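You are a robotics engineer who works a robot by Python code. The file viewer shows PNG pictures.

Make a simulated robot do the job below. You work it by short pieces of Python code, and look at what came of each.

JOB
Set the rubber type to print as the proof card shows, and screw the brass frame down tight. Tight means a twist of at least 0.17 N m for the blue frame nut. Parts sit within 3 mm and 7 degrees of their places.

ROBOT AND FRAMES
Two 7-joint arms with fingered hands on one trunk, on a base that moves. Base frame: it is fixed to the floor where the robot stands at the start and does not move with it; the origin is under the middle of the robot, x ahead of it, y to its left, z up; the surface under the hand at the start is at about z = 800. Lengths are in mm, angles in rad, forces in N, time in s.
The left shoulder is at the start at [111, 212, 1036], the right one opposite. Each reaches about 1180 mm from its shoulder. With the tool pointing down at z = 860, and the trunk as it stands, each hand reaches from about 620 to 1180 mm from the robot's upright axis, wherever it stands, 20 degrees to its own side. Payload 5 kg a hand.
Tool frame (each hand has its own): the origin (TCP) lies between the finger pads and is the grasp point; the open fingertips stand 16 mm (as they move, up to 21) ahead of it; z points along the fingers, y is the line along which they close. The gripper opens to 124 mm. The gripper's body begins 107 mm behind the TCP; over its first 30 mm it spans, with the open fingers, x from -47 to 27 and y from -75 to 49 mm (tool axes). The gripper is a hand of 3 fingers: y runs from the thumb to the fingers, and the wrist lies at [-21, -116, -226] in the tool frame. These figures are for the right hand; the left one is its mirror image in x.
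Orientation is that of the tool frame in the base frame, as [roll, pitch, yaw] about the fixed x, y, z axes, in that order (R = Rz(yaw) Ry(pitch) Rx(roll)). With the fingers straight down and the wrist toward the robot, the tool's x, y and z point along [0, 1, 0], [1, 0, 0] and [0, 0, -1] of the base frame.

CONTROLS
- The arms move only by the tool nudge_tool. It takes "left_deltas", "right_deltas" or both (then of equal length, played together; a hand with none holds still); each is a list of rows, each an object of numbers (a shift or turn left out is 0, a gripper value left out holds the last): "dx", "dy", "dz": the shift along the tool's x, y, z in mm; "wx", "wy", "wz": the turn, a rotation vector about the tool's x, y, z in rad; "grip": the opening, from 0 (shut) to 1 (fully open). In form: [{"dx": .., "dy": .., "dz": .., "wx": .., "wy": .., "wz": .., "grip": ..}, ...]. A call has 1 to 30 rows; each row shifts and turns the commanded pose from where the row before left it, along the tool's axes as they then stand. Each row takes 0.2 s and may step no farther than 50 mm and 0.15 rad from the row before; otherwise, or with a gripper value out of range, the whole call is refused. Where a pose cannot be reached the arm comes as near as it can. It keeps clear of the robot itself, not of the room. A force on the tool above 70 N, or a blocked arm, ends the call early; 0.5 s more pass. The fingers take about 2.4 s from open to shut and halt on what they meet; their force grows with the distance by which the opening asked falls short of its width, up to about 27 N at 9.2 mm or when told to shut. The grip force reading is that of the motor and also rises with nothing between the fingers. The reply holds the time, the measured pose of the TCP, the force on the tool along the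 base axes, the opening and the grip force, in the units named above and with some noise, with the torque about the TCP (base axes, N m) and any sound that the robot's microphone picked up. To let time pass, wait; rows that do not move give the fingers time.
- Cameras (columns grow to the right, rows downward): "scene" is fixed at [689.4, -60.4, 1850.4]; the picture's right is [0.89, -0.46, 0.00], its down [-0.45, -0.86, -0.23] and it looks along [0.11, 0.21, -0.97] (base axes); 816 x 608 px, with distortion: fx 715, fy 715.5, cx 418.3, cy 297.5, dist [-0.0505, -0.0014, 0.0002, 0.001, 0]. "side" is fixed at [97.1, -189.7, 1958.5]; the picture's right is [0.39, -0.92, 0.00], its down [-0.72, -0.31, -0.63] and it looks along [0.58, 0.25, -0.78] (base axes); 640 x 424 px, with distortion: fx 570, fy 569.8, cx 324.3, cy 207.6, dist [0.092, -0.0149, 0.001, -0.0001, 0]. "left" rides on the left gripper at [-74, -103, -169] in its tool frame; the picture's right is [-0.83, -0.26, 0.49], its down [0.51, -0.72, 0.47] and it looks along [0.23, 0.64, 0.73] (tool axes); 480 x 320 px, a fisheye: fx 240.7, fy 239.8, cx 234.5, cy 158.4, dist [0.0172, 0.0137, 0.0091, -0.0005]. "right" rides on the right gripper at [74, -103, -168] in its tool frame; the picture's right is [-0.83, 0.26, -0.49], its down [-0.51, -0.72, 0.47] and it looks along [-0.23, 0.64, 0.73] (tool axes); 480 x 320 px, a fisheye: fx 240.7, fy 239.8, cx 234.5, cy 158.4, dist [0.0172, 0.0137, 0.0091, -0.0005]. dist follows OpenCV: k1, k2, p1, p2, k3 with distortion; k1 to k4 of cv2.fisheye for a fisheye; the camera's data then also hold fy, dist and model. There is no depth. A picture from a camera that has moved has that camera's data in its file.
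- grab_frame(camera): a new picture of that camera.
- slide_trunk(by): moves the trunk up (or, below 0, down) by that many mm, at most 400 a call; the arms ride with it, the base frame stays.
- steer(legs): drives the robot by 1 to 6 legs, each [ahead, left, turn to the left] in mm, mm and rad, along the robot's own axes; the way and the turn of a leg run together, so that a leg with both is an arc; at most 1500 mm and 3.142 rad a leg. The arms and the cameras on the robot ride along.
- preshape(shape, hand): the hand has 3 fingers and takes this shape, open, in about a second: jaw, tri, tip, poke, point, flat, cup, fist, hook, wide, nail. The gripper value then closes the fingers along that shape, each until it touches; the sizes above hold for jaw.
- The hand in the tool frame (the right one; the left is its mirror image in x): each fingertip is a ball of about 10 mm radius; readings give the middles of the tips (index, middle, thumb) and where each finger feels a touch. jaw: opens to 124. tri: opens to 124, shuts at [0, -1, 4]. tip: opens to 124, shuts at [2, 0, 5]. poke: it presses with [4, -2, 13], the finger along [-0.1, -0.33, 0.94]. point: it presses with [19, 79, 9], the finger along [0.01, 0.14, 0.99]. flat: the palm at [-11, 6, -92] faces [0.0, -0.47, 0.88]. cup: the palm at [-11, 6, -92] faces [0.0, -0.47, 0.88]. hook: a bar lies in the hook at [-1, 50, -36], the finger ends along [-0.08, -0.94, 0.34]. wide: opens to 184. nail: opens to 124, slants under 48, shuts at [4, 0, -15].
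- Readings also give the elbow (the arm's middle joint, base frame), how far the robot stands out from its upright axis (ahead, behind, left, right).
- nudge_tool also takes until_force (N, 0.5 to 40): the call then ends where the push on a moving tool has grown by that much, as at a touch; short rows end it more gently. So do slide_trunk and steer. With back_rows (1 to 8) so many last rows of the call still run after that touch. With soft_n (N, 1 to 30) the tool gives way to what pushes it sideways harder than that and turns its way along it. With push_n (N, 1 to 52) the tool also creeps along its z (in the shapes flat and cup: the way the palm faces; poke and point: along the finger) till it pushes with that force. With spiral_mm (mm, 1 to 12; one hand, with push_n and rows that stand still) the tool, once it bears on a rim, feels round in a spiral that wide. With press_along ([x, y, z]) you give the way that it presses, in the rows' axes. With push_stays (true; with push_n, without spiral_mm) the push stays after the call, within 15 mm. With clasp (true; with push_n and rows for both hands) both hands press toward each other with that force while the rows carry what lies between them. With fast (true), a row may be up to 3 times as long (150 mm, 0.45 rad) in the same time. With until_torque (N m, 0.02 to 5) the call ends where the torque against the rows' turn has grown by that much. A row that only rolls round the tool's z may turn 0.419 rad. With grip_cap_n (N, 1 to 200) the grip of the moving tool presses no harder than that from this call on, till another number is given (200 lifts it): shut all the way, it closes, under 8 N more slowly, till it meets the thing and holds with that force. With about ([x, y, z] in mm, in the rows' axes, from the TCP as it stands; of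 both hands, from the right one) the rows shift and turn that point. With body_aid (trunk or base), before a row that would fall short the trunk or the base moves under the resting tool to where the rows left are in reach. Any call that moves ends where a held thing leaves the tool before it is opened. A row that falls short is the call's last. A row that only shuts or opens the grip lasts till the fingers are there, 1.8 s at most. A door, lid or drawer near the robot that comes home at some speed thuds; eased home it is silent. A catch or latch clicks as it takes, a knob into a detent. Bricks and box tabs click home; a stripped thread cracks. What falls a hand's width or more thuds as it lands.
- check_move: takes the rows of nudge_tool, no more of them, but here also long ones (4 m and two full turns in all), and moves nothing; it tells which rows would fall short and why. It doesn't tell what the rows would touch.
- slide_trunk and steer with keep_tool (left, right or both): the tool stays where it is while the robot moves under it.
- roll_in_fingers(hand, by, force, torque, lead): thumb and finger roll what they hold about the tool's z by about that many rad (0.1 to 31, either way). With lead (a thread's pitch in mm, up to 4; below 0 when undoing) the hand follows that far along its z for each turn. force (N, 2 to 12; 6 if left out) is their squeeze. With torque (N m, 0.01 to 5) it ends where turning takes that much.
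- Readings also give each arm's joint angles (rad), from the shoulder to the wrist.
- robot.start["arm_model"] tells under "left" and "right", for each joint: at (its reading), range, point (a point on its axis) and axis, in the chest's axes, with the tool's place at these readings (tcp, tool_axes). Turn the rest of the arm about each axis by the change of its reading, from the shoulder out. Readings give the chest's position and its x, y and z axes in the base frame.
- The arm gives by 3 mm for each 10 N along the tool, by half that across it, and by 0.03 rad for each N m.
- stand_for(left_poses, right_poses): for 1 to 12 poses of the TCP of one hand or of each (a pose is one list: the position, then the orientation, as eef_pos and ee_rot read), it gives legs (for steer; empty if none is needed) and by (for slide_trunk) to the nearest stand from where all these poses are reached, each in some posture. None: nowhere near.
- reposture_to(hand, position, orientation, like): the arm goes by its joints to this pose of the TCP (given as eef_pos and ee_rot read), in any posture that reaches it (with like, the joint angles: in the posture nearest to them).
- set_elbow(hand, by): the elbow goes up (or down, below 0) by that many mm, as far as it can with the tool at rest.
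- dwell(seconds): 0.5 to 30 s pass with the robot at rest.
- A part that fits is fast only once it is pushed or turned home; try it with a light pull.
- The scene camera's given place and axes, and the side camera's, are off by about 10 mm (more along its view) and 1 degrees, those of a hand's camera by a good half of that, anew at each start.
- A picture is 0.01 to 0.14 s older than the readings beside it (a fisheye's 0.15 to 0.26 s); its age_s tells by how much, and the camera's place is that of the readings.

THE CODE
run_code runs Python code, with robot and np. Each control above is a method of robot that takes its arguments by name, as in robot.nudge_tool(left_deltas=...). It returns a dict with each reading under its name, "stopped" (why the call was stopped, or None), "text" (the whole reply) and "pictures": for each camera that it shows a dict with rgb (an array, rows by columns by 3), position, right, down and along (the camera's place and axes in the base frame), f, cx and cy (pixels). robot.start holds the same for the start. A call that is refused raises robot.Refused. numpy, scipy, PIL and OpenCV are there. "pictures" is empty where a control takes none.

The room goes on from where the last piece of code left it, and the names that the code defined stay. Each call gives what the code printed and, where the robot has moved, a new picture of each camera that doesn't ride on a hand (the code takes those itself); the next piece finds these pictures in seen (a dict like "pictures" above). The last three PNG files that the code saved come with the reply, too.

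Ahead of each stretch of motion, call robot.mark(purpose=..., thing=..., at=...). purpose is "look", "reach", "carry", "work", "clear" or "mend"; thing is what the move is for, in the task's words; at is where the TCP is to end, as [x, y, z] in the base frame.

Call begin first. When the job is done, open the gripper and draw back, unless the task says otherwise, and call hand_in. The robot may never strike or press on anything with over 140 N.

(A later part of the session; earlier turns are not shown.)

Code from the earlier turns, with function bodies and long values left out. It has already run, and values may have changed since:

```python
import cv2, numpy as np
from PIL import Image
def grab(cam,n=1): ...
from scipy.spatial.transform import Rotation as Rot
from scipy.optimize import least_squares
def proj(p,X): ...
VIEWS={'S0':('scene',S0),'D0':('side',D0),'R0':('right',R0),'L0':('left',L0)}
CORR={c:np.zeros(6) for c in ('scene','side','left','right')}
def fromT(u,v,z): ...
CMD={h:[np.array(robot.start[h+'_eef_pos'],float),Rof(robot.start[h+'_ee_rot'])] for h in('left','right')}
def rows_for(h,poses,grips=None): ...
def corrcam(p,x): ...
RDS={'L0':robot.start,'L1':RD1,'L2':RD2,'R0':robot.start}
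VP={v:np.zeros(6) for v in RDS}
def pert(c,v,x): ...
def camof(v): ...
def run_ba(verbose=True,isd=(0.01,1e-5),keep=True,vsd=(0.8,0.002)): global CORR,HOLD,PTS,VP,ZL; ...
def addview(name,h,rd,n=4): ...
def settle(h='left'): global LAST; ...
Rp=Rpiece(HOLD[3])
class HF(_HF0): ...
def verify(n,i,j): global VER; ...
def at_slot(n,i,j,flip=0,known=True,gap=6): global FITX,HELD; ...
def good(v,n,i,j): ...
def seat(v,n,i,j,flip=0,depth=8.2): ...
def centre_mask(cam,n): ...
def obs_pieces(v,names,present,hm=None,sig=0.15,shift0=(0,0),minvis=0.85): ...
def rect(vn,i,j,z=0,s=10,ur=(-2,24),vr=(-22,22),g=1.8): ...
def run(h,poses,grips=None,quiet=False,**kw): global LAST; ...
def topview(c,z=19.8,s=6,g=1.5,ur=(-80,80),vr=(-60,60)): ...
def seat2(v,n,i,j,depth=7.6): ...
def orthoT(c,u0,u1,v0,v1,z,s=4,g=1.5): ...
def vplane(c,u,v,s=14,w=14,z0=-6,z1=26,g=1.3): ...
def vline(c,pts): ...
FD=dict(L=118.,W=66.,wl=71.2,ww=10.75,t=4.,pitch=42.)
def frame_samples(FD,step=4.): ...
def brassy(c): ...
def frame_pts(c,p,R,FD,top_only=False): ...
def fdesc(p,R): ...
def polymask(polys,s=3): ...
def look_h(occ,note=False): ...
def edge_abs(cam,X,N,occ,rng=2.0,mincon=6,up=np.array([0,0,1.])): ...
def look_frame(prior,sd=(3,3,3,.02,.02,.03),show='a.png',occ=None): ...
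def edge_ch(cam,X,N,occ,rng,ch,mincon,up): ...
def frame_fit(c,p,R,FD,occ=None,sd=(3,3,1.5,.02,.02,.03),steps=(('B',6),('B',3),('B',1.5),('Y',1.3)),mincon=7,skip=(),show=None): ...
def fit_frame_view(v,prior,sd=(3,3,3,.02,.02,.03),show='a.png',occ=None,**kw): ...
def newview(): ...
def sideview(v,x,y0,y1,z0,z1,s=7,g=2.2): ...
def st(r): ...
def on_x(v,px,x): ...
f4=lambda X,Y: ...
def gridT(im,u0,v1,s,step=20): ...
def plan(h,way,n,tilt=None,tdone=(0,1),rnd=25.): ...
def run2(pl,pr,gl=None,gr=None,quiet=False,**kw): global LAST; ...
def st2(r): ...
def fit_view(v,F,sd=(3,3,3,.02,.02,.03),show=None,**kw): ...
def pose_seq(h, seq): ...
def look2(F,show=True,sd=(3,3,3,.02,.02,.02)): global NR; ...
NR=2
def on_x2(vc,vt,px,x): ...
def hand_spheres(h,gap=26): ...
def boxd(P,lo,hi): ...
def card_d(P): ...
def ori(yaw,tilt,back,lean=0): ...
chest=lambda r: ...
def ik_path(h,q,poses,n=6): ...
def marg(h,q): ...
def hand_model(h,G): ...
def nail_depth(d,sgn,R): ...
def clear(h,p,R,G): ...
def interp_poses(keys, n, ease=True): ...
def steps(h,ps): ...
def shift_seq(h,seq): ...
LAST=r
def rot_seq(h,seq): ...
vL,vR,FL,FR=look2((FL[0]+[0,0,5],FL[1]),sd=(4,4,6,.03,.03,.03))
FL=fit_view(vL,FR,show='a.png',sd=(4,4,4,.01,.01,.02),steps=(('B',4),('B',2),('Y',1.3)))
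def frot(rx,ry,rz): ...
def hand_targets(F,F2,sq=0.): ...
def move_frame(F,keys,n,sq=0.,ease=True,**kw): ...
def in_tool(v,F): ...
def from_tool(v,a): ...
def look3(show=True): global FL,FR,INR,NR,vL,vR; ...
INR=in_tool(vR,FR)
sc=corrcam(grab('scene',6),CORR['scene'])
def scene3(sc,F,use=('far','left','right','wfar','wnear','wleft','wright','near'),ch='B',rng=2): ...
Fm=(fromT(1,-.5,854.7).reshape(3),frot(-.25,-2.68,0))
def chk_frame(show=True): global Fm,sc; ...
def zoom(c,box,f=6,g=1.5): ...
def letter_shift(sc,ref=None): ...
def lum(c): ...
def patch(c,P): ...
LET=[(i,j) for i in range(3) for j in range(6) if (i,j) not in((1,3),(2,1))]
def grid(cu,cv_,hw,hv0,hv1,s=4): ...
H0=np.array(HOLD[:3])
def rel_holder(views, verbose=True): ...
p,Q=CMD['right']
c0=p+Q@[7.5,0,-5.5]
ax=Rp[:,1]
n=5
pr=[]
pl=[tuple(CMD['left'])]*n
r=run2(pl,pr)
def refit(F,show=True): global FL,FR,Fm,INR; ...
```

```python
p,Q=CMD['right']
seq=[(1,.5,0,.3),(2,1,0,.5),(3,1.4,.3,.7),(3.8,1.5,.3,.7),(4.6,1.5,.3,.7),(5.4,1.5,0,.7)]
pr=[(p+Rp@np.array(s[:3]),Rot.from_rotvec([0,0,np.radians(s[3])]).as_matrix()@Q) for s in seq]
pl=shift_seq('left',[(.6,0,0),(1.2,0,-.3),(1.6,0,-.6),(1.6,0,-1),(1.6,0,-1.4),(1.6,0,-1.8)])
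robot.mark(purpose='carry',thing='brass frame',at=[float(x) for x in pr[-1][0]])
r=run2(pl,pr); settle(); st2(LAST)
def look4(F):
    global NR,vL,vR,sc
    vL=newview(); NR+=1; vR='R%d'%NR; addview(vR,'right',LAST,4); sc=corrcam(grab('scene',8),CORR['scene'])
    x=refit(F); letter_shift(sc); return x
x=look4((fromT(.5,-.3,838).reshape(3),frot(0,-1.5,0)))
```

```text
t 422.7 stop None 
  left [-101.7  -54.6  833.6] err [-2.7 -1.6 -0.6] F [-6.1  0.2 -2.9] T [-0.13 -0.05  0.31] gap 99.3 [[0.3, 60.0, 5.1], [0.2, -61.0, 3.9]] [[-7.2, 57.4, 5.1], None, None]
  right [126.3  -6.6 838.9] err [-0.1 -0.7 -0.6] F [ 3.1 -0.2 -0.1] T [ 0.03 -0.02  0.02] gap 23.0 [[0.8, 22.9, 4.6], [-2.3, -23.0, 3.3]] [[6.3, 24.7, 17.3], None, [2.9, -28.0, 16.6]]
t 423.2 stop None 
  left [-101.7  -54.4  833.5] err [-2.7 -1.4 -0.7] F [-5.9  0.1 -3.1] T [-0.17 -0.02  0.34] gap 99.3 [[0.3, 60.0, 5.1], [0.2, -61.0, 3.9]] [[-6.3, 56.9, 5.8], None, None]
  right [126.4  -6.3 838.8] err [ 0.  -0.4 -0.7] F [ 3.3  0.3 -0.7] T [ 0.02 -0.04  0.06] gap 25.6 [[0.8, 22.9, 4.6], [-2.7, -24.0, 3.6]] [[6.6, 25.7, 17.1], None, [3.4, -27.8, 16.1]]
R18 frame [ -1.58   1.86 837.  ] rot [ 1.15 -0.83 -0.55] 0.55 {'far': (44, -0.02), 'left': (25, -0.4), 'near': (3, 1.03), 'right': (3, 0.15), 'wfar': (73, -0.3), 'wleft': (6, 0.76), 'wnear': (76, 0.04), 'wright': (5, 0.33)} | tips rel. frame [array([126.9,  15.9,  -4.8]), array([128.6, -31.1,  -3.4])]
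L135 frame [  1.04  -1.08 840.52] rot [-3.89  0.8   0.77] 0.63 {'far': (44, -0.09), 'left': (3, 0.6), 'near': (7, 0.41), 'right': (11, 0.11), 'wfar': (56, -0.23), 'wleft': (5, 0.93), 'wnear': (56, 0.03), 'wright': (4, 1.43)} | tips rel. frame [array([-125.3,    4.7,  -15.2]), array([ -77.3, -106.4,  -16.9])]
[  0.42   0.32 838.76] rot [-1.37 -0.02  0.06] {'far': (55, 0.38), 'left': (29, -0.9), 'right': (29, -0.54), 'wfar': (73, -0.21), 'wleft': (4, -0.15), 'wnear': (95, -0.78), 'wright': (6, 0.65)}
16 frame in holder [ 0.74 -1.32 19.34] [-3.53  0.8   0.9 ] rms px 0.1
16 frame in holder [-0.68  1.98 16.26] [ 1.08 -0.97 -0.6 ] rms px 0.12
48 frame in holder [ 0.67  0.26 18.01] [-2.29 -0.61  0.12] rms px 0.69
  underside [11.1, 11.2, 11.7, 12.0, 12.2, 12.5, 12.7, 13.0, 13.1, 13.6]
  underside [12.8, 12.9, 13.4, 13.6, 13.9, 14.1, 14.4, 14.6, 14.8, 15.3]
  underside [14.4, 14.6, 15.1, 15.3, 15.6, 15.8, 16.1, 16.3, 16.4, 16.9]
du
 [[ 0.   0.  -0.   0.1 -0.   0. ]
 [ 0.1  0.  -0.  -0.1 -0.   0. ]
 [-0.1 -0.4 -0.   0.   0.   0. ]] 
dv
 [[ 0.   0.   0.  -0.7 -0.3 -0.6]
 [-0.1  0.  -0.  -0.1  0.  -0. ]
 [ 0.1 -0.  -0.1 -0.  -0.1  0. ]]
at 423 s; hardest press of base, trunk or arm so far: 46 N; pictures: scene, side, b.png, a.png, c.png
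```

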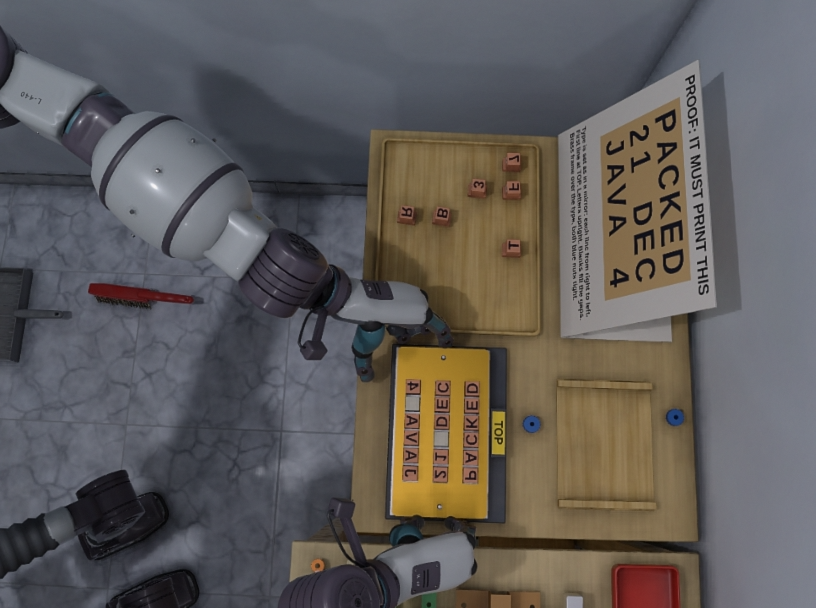

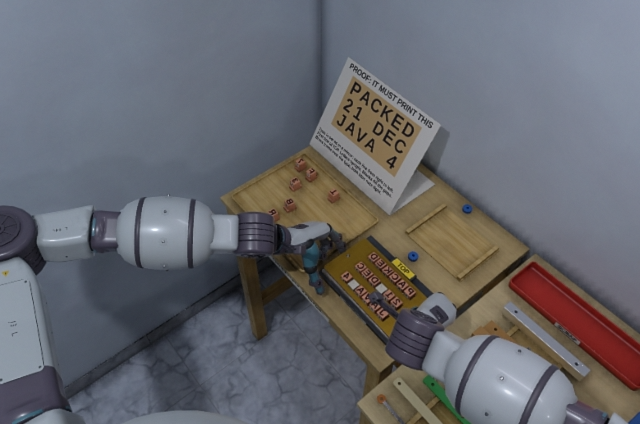

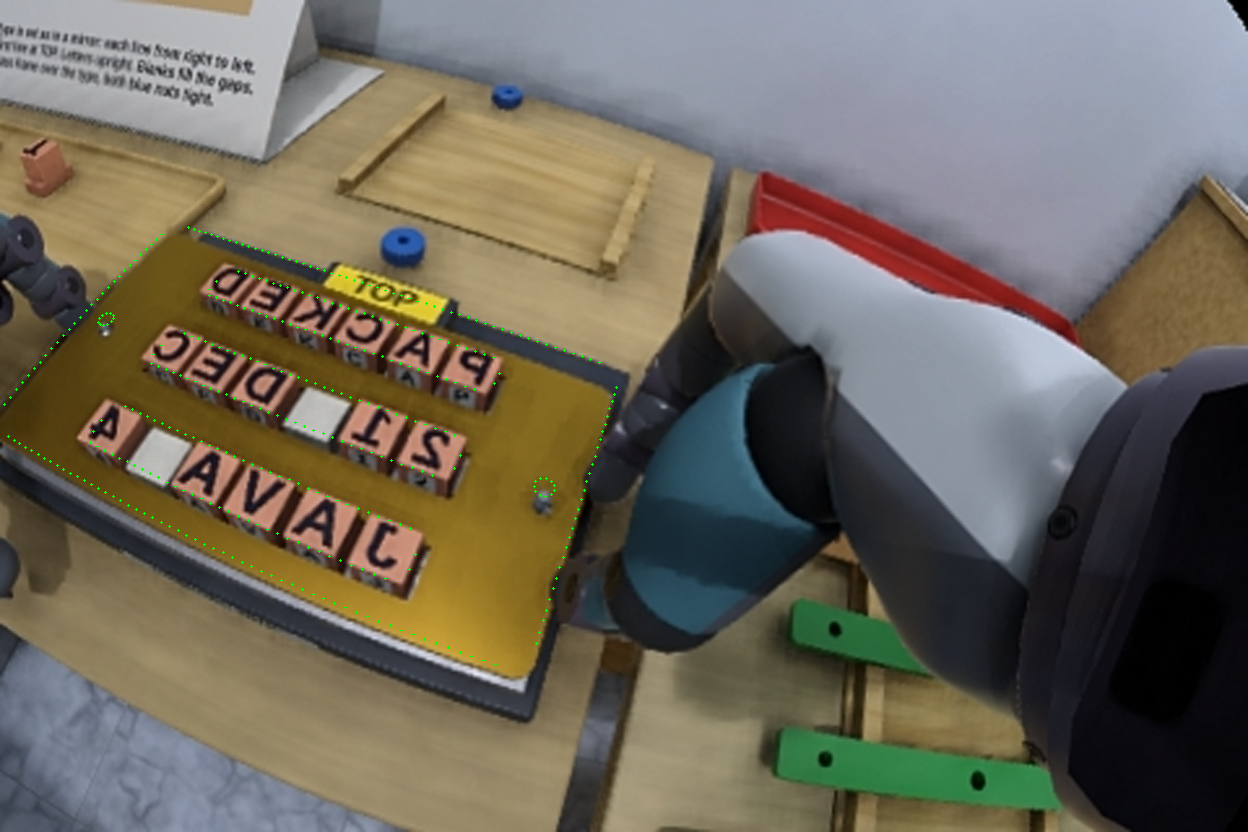

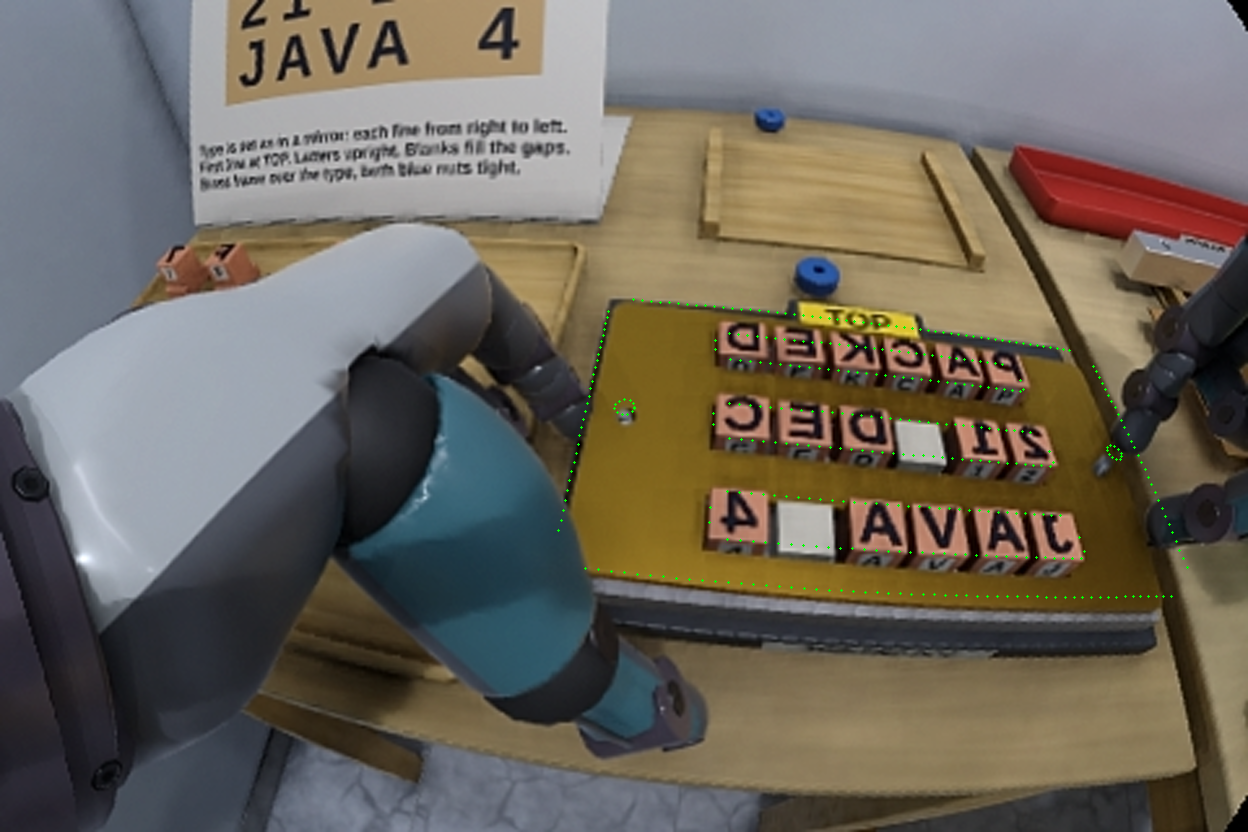

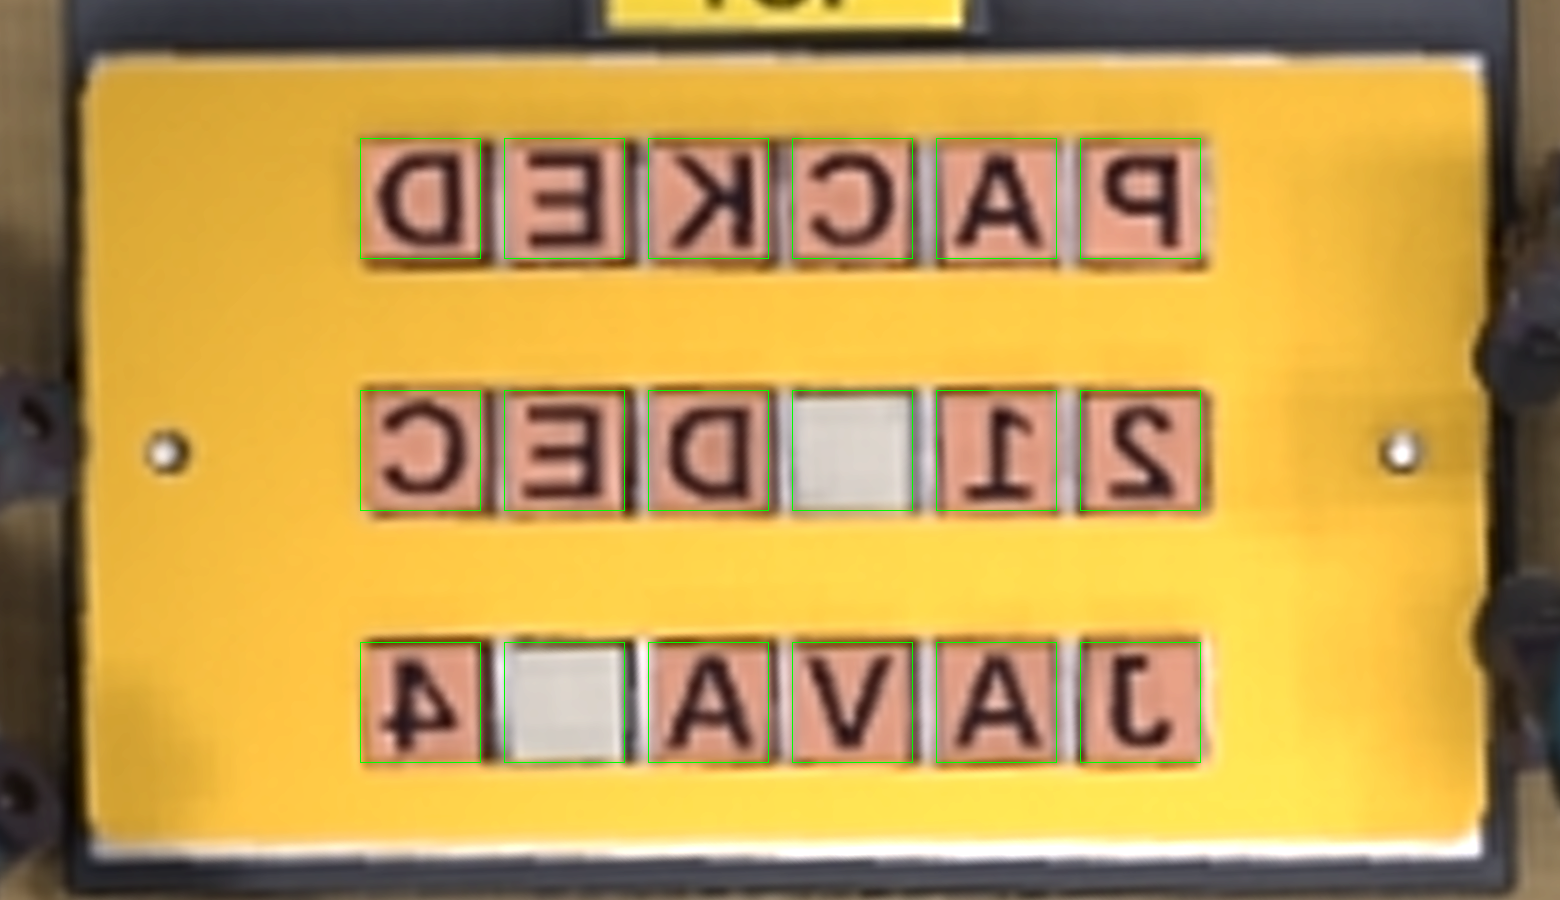

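```python
pl=shift_seq('left',[(-.8,0,-1.3),(-2,0,-2.6),(-3.5,0,-3.4),(-5.2,0,-3.6),(-7,0,-3.4),(-9.5,0,-2.5),(-12,0,2),(-14,0,12)])
pr=shift_seq('right',[(.5,0,0),(1,0,0),(1.6,0,.3),(2.3,0,1),(3,0,2.5),(3.5,0,5),(4,0,9),(4,0,16)])
robot.mark(purpose='carry',thing='brass frame',at=[float(x) for x in pl[5][0]])
r=run2(pl,pr); settle(); st2(LAST)
vL=newview(); NR+=1; vR='R%d'%NR; addview(vR,'right',LAST,6); sc=corrcam(grab('scene',8),CORR['scene'])
x=refit((fromT(.3,-.3,826.3).reshape(3),frot(0,0,0))); letter_shift(sc)
```

```text
t 425.4 stop None 
  left [-112.2  -54.6  848.5] err [ 0.7 -1.6  2.3] F [ 0.3  0.3 -0.1] T [0.01 0.03 0.03] gap 101.2 [[0.0, 58.6, 4.9], [0.2, -61.0, 3.9]] None
  right [132.4  -6.  855.8] err [ 2.  -0.1  0.3] F [-0.3 -0.1 -0.9] T [-0.    0.02 -0.01] gap 24.6 [[1.6, 22.2, 5.5], [-0.1, -24.2, 3.8]] None
t 425.9 stop None 
  left [-112.1  -54.8  848.5] err [ 0.8 -1.7  2.3] F [ 0.2  0.3 -0.1] T [-0.02 -0.01  0.03] gap 101.2 [[0.0, 58.6, 4.9], [0.2, -61.0, 3.9]] None
  right [132.4  -6.  856. ] err [ 2.  -0.1  0.5] F [ 0.1 -0.1  0.1] T [-0.    0.02 -0.01] gap 24.6 [[1.6, 22.2, 5.5], [-0.1, -24.2, 3.8]] None
R19 frame [  4.37  -7.51 852.55] rot [-12.04  -2.62  -0.92] 0.66 {'far': (40, -0.36), 'left': (11, 0.03), 'near': (8, 0.87), 'right': (4, -0.06), 'wfar': (80, -0.58), 'wleft': (2, 0.47), 'wnear': (47, 0.06), 'wright': (6, 0.0)} | tips rel. frame [array([125.7,  26.2,  -2.1]), array([125.9, -19.5, -10.2])]
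L136 frame [  0.3   -7.87 851.53] rot [-5.7   0.36  0.48] 0.63 {'far': (47, -0.41), 'left': (10, -0.02), 'near': (7, 1.26), 'right': (8, -0.07), 'wfar': (54, -0.66), 'wleft': (3, -0.12), 'wnear': (74, 0.16), 'wright': (2, 1.41)} | tips rel. frame [array([-133.6,    9.6,   -8.8]), array([ -87.2, -100.4,  -15.7])]
[ -0.73   0.06 852.04] rot [-8.87 -1.12 -0.15] {'far': (55, 0.91), 'left': (29, -0.42), 'right': (29, -0.22), 'wfar': (80, 0.04), 'wleft': (2, 2.55), 'wnear': (89, -1.11), 'wright': (4, -0.75)}
6 frame in holder [-0.65 -5.77 28.43] [-5.01 -1.19  0.62] rms px 0.19
Traceback (most recent call last):
  File "code162", line 6, in <module>
    x=refit((fromT(.3,-.3,826.3).reshape(3),frot(0,0,0))); letter_shift(sc)
  File "code160", line 10, in refit
    rel_holder([(camof(vL),FL)],0); rel_holder([(camof(vR),FR)],0); return rel_holder([(camof(vL),FL),(camof(vR),FR),(sc,Fm)])
                                    ~~~~~~~~~~^^^^^^^^^^^^^^^^^^^^
  File "code157", line 21, in rel_holder
    r_=least_squares(f,x,loss='soft_l1',x_scale=[1,1,1,.01,.01,.01]); x=r_.x
  File "code157", line 20, in <lambda>
    f=lambda y:np.concatenate([proj(c,w(X[None],y,Fv))[0]-q for c,Fv,X,q in obs])/.3
               ~~~~~~~~~~~~~~^^^^^^^^^^^^^^^^^^^^^^^^^^^^^^^^^^^^^^^^^^^^^^^^^^^^
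ValueError: need at least one array to concatenate
at 426 s; hardest press of base, trunk or arm so far: 46 N; pictures: scene, side, b.png, a.png, c.png
```

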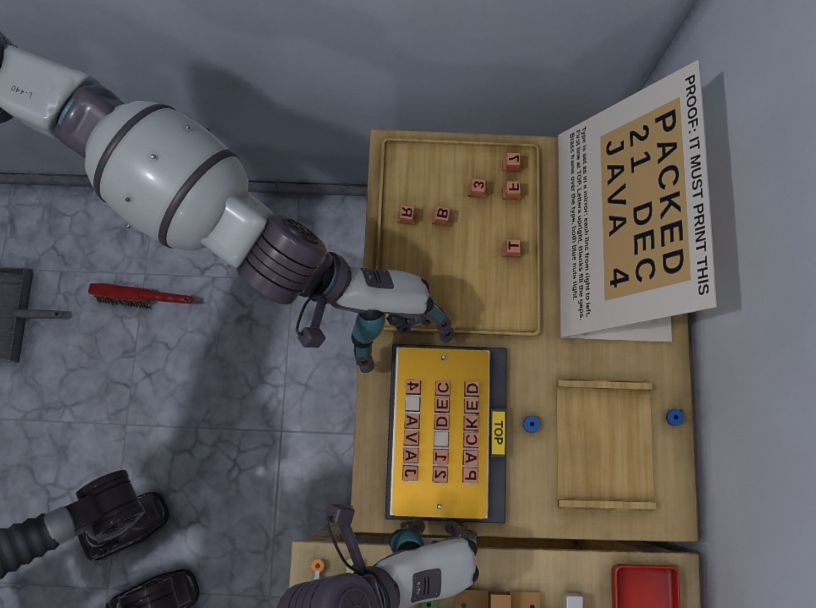

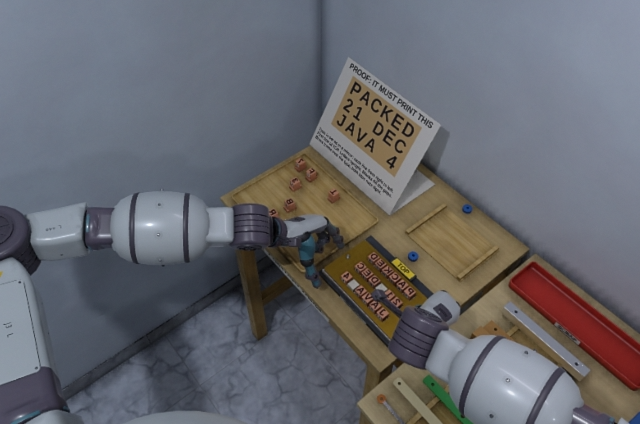

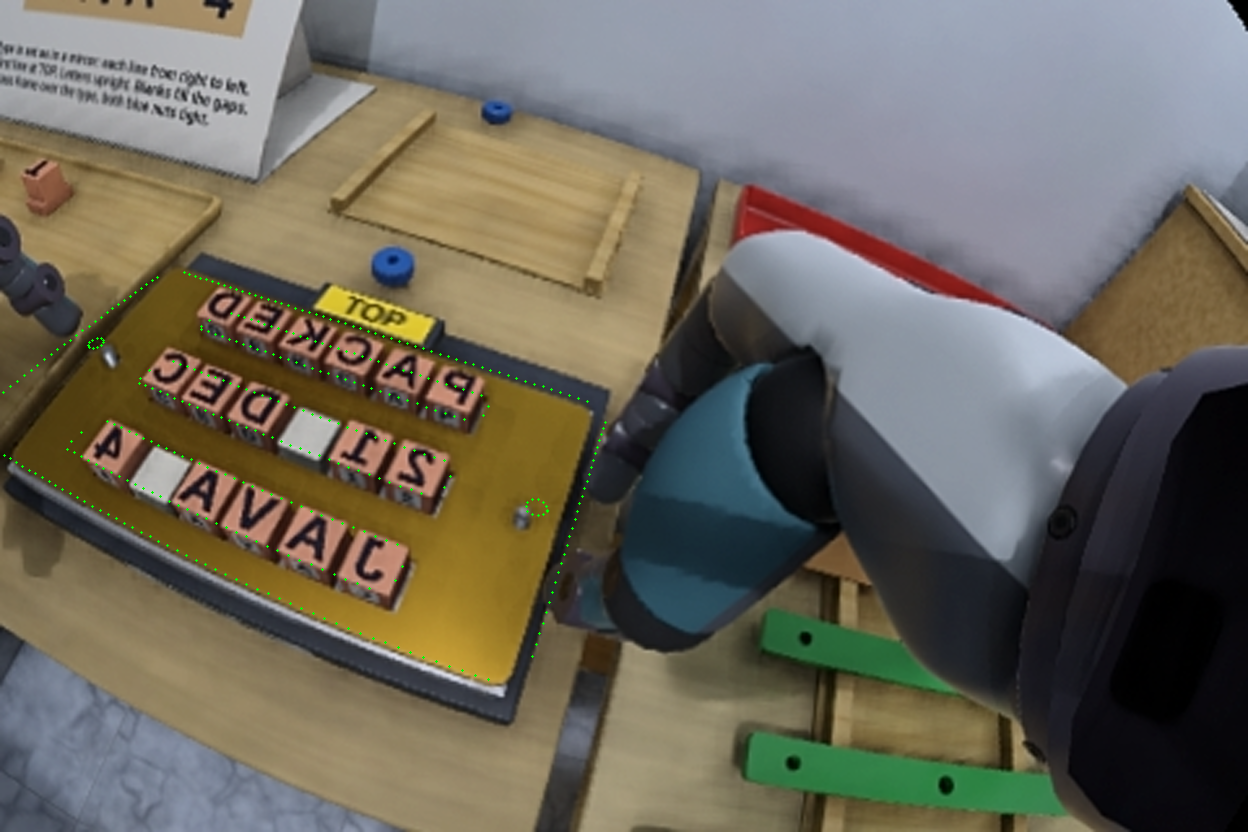

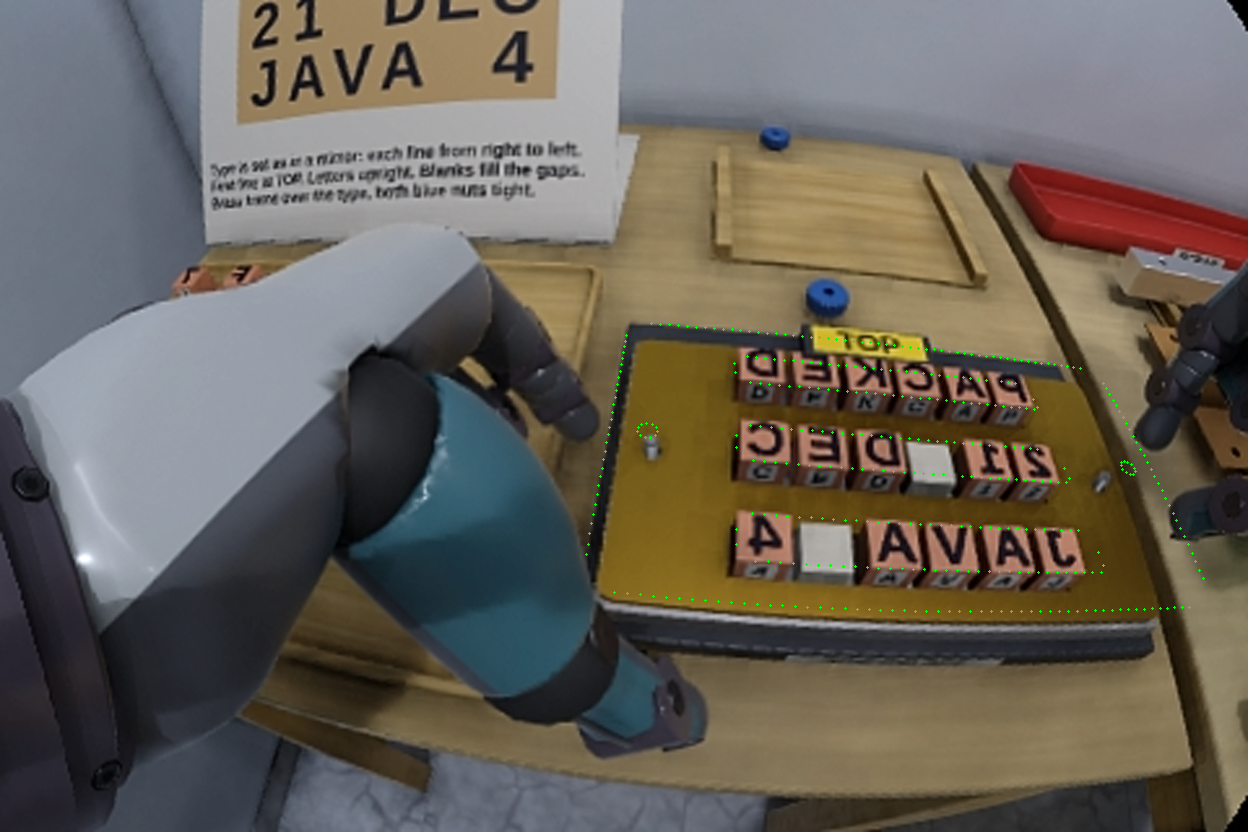

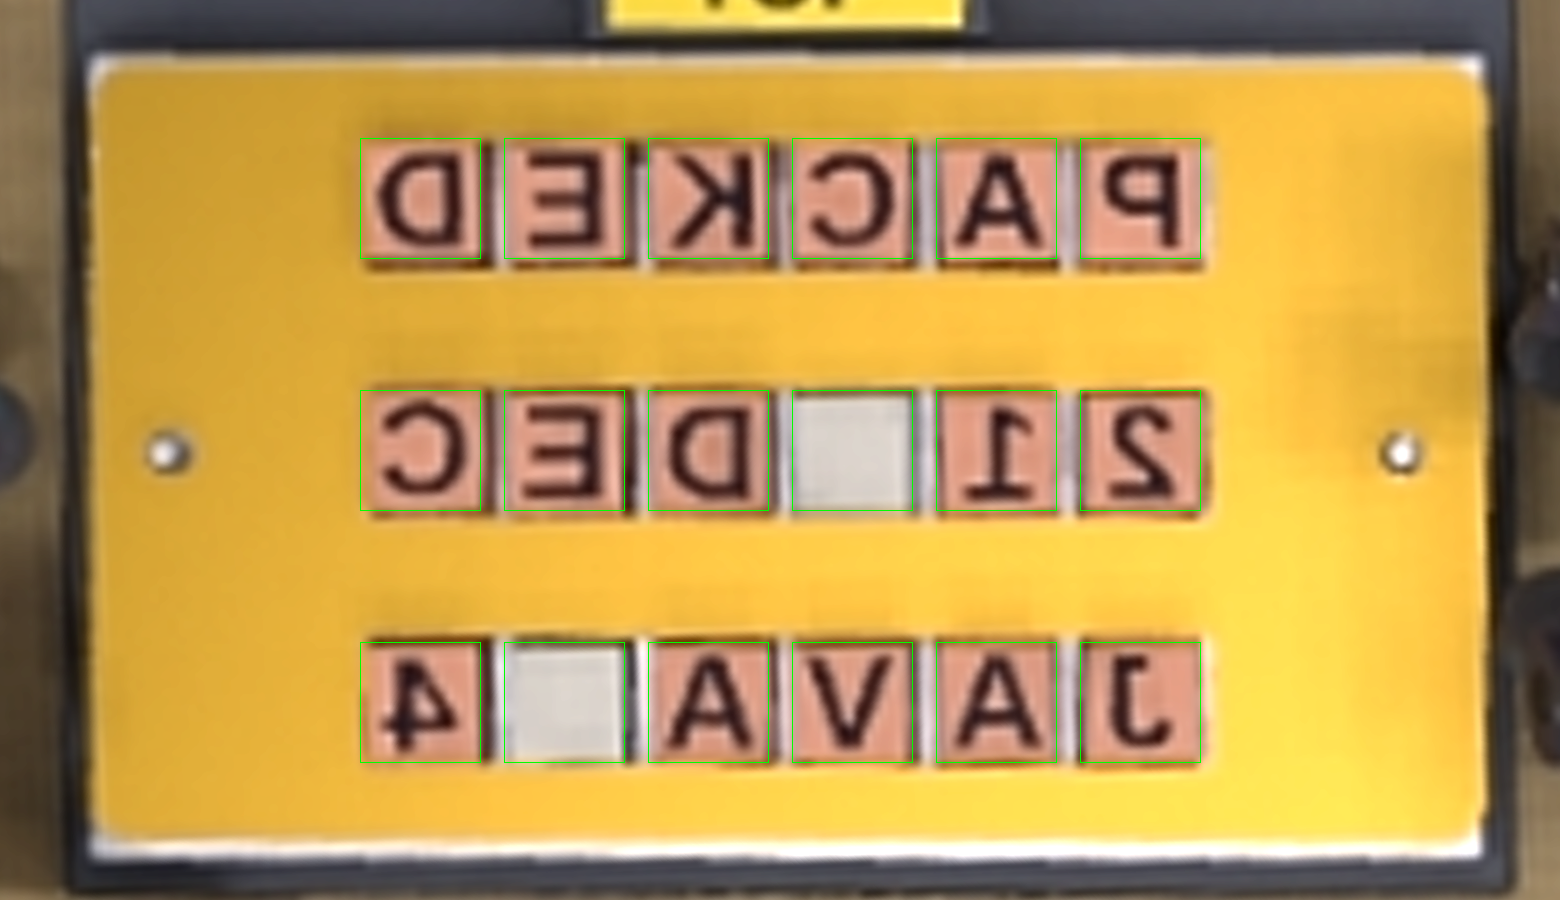

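```python
letter_shift(sc)
for k in list(RDS)[:60:3]:
    rd=RDS[k]; h=VIEWS[k][0]
    if rd.get(h+'_touch'): print(k,rd[h+'_finger_gap'],rd[h+'_finger_force'],rd[h+'_fingertips'],rd[h+'_touch'])
```

```text
du
 [[ 0.   0.  -0.   0.1 -0.   0. ]
 [ 0.1  0.  -0.  -0.1 -0.   0. ]
 [-0.1 -0.3 -0.   0.   0.   0. ]] 
dv
 [[ 0.   0.   0.  -0.7 -0.3 -0.6]
 [-0.1  0.   0.  -0.1 -0.  -0. ]
 [ 0.1 -0.  -0.1 -0.  -0.1  0. ]]
L5 14.1 10.7 [[-3.1, 16.5, 5.1], [12.3, -2.2, -70.5], [-0.7, -18.3, 2.6]] [[-1.5, 9.8, 4.6], None, [-1.6, -10.2, 3.9]]
L7 14.4 10.5 [[-1.2, 15.5, 4.7], [12.3, -2.2, -70.5], [-0.1, -19.6, 2.5]] [[-2.6, 10.1, 4.5], None, [-0.9, -10.2, 4.5]]
L12 14.9 10.5 [[-1.7, 17.1, 5.9], [12.6, -3.0, -71.1], [-0.2, -16.6, 3.8]] [[-1.9, 11.0, 4.7], None, [-0.5, -8.9, 4.4]]
L15 26.6 0.1 [[-1.7, 23.9, 4.7], [12.7, -4.2, -57.0], [0.0, -23.4, 4.6]] [[-5.1, 26.5, 17.3], None, None]
L18 15.7 4.8 [[-3.2, 15.5, 3.9], [12.4, -4.2, -67.0], [-2.0, -17.9, 3.7]] [[-2.0, 8.0, 6.7], None, [-1.5, -10.0, 8.9]]
L21 18.5 10.1 [[-1.9, 18.3, 5.0], [13.2, -4.5, -62.9], [-0.4, -17.5, 2.3]] [[-2.1, 10.5, 5.7], None, [-0.7, -8.9, 2.9]]
L24 18.9 10.2 [[-1.9, 18.3, 5.0], [11.8, -4.2, -71.8], [-0.4, -17.5, 2.3]] [[-2.3, 10.9, 4.5], None, [-1.2, -9.1, 3.1]]
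L27 16.4 8.1 [[-2.8, 15.9, 5.5], [13.3, -3.7, -71.6], [0.2, -17.8, 3.3]] [[-2.2, 9.4, 5.2], None, [-1.4, -10.3, 2.9]]
L33 15.5 10.2 [[-2.3, 16.8, 6.2], [11.9, -2.4, -71.1], [-1.7, -17.7, 3.2]] [[-2.1, 9.8, 5.0], None, [-1.6, -10.5, 2.9]]
L36 14.9 9.9 [[-3.4, 15.1, 5.1], [11.9, -2.4, -71.1], [-1.2, -20.0, 2.6]] [[-2.9, 9.4, 5.3], None, [-1.8, -11.6, 4.2]]
L39 17.2 9.7 [[-3.3, 15.5, 5.2], [13.0, -3.6, -65.3], [0.6, -19.2, 3.7]] [[-2.1, 9.0, 5.8], None, [-0.4, -10.6, 2.5]]
L42 16.8 9.6 [[-2.3, 15.5, 5.1], [13.2, -1.8, -71.0], [-0.8, -19.8, 3.0]] [[-1.6, 9.8, 5.1], None, [-1.2, -11.1, 2.8]]
L45 14.9 10.0 [[-2.4, 16.7, 5.0], [12.4, -2.2, -71.6], [-1.5, -19.4, 2.7]] [[-3.3, 9.8, 5.2], None, [-0.7, -9.9, 4.1]]
L48 15.2 10.0 [[-2.8, 16.1, 4.4], [12.4, -2.2, -71.6], [-1.3, -17.8, 3.1]] [[-3.3, 9.7, 4.8], None, [-1.0, -9.8, 4.5]]
L54 14.3 9.8 [[-2.0, 17.1, 4.6], [13.3, -2.6, -71.7], [-0.5, -17.8, 2.8]] [[-2.2, 10.0, 5.7], None, [-1.2, -9.6, 4.7]]
L57 17.2 8.0 [[-2.1, 18.5, 4.2], [12.3, -3.5, -71.0], [-0.2, -17.2, 2.7]] [[-1.8, 12.1, 4.9], None, [-0.7, -8.6, 3.8]]
at 426 s; hardest press of base, trunk or arm so far: 46 N; pictures: none, as the robot has not moved
```

```python
SCN=sc
def letters_pnp(v,vsd=(1.5,0.004),thr=.85,quiet=False,rng=4):
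    h=VIEWS[v][0]; c0=corrcam(VIEWS[v][1],CORR[h]); n=0
    for it in range(3):
        c=camof(v); obs=[]
        for i,j in LET:
            cu,cv_=(j-2.5)*24,(1-i)*42; X=H0+Rp@[cu,cv_,19.8]; q=proj(c,X)[0]
            if not(12<q[0]<468 and 12<q[1]<308) or (X-c['position'])@c['along']<20: continue
            t=patch(SCN,H0+grid(cu,cv_,8,-8,8)@Rp.T); g=cv2.GaussianBlur(patch(c,H0+grid(cu,cv_,8+rng,-8-rng,8+rng)@Rp.T),(0,0),1.5)
            m=cv2.resize(cv2.matchTemplate(g,t,cv2.TM_CCOEFF_NORMED),None,fx=4,fy=4,interpolation=cv2.INTER_CUBIC); yy,xx=np.unravel_index(m.argmax(),m.shape)
            d=np.array([((xx+.5)/4-.5-4*rng)/4,-((yy+.5)/4-.5-4*rng)/4,0])
            if m.max()>thr: obs.append((X,proj(c,X+Rp@d)[0]))
        if len(obs)<3: print(v,'few letters',len(obs)); return None
        X=np.array([o[0] for o in obs]); U=np.array([o[1] for o in obs])
        f=lambda x:np.r_[(proj(pert(c0,v,x),X)-U).ravel()/.2,x/np.repeat(vsd,3)]
        r_=least_squares(f,VP[v],loss='soft_l1',x_scale=np.repeat(vsd,3)); VP[v]=r_.x
    if not quiet: print(v,len(obs),'rms',round(float(np.sqrt(np.mean(r_.fun[:-6]**2))*.2),2),'shift',(Rp.T@VP[v][:3]).round(1),np.degrees(Rp.T@VP[v][3:]).round(2))
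    return len(obs)
letters_pnp(vL); letters_pnp(vR)
def over(v,box,f=6,extra=None,g=1.5):
    c=camof(v); x0,y0,x1,y1=box; im=zoom(c,box,f,g).copy()
    X,N,K,vis=frame_pts(c,H0+Rp@[.3,-.3,4],Rp,FD); X=X[np.isin(K,('far','near','left','right'))]; X[:,2]=HOLD[2]+4
    t=np.linspace(0,6.28,14); P=[X]
    for sg in(-1,1):
        for z in(4,13): P.append(H0+np.c_[sg*104+3*np.cos(t),3*np.sin(t),z+0*t]@Rp.T)
    if extra is not None: P.append(extra)
    for q in proj(c,np.vstack(P)): cv2.circle(im,tuple(((q-[x0,y0]+.5)*f-.5).round().astype(int).tolist()),1,(0,255,0),-1)
    return im
t=np.linspace(0,6.28,20); ring=lambda u,v,z,r:np.array([fromT(u+r*np.cos(a),v+r*np.sin(a),z).reshape(3) for a in t])
ex=np.vstack([ring(-14,131,813.7,12),ring(-14,131,799.5,12),ring(-14,131,813.7,3)])
Image.fromarray(over(vL,(215,95,465,270),6,ex)).save('a.png'); Image.fromarray(over(vR,(0,85,250,285),6,ex)).save('b.png')
ims=[]
for v in(vL,vR):
    c=camof(v)
    for n_ in((-14,131),(-31,343)):
        q=proj(c,fromT(*n_,807).reshape(3))[0].round().astype(int); ims.append(zoom(c,(q[0]-16,q[1]-16,q[0]+16,q[1]+16),12,1.8))
Image.fromarray(np.hstack(ims)).save('c.png')
```

```text
L136 16 rms 0.07 shift [-1.1  0.4 -0.1] [-0.05  0.09  0.03]
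R19 16 rms 0.07 shift [ 0.3  0.5 -0.9] [-0.07  0.04 -0.03]
at 426 s; hardest press of base, trunk or arm so far: 46 N; pictures: a.png, b.png, c.png
```

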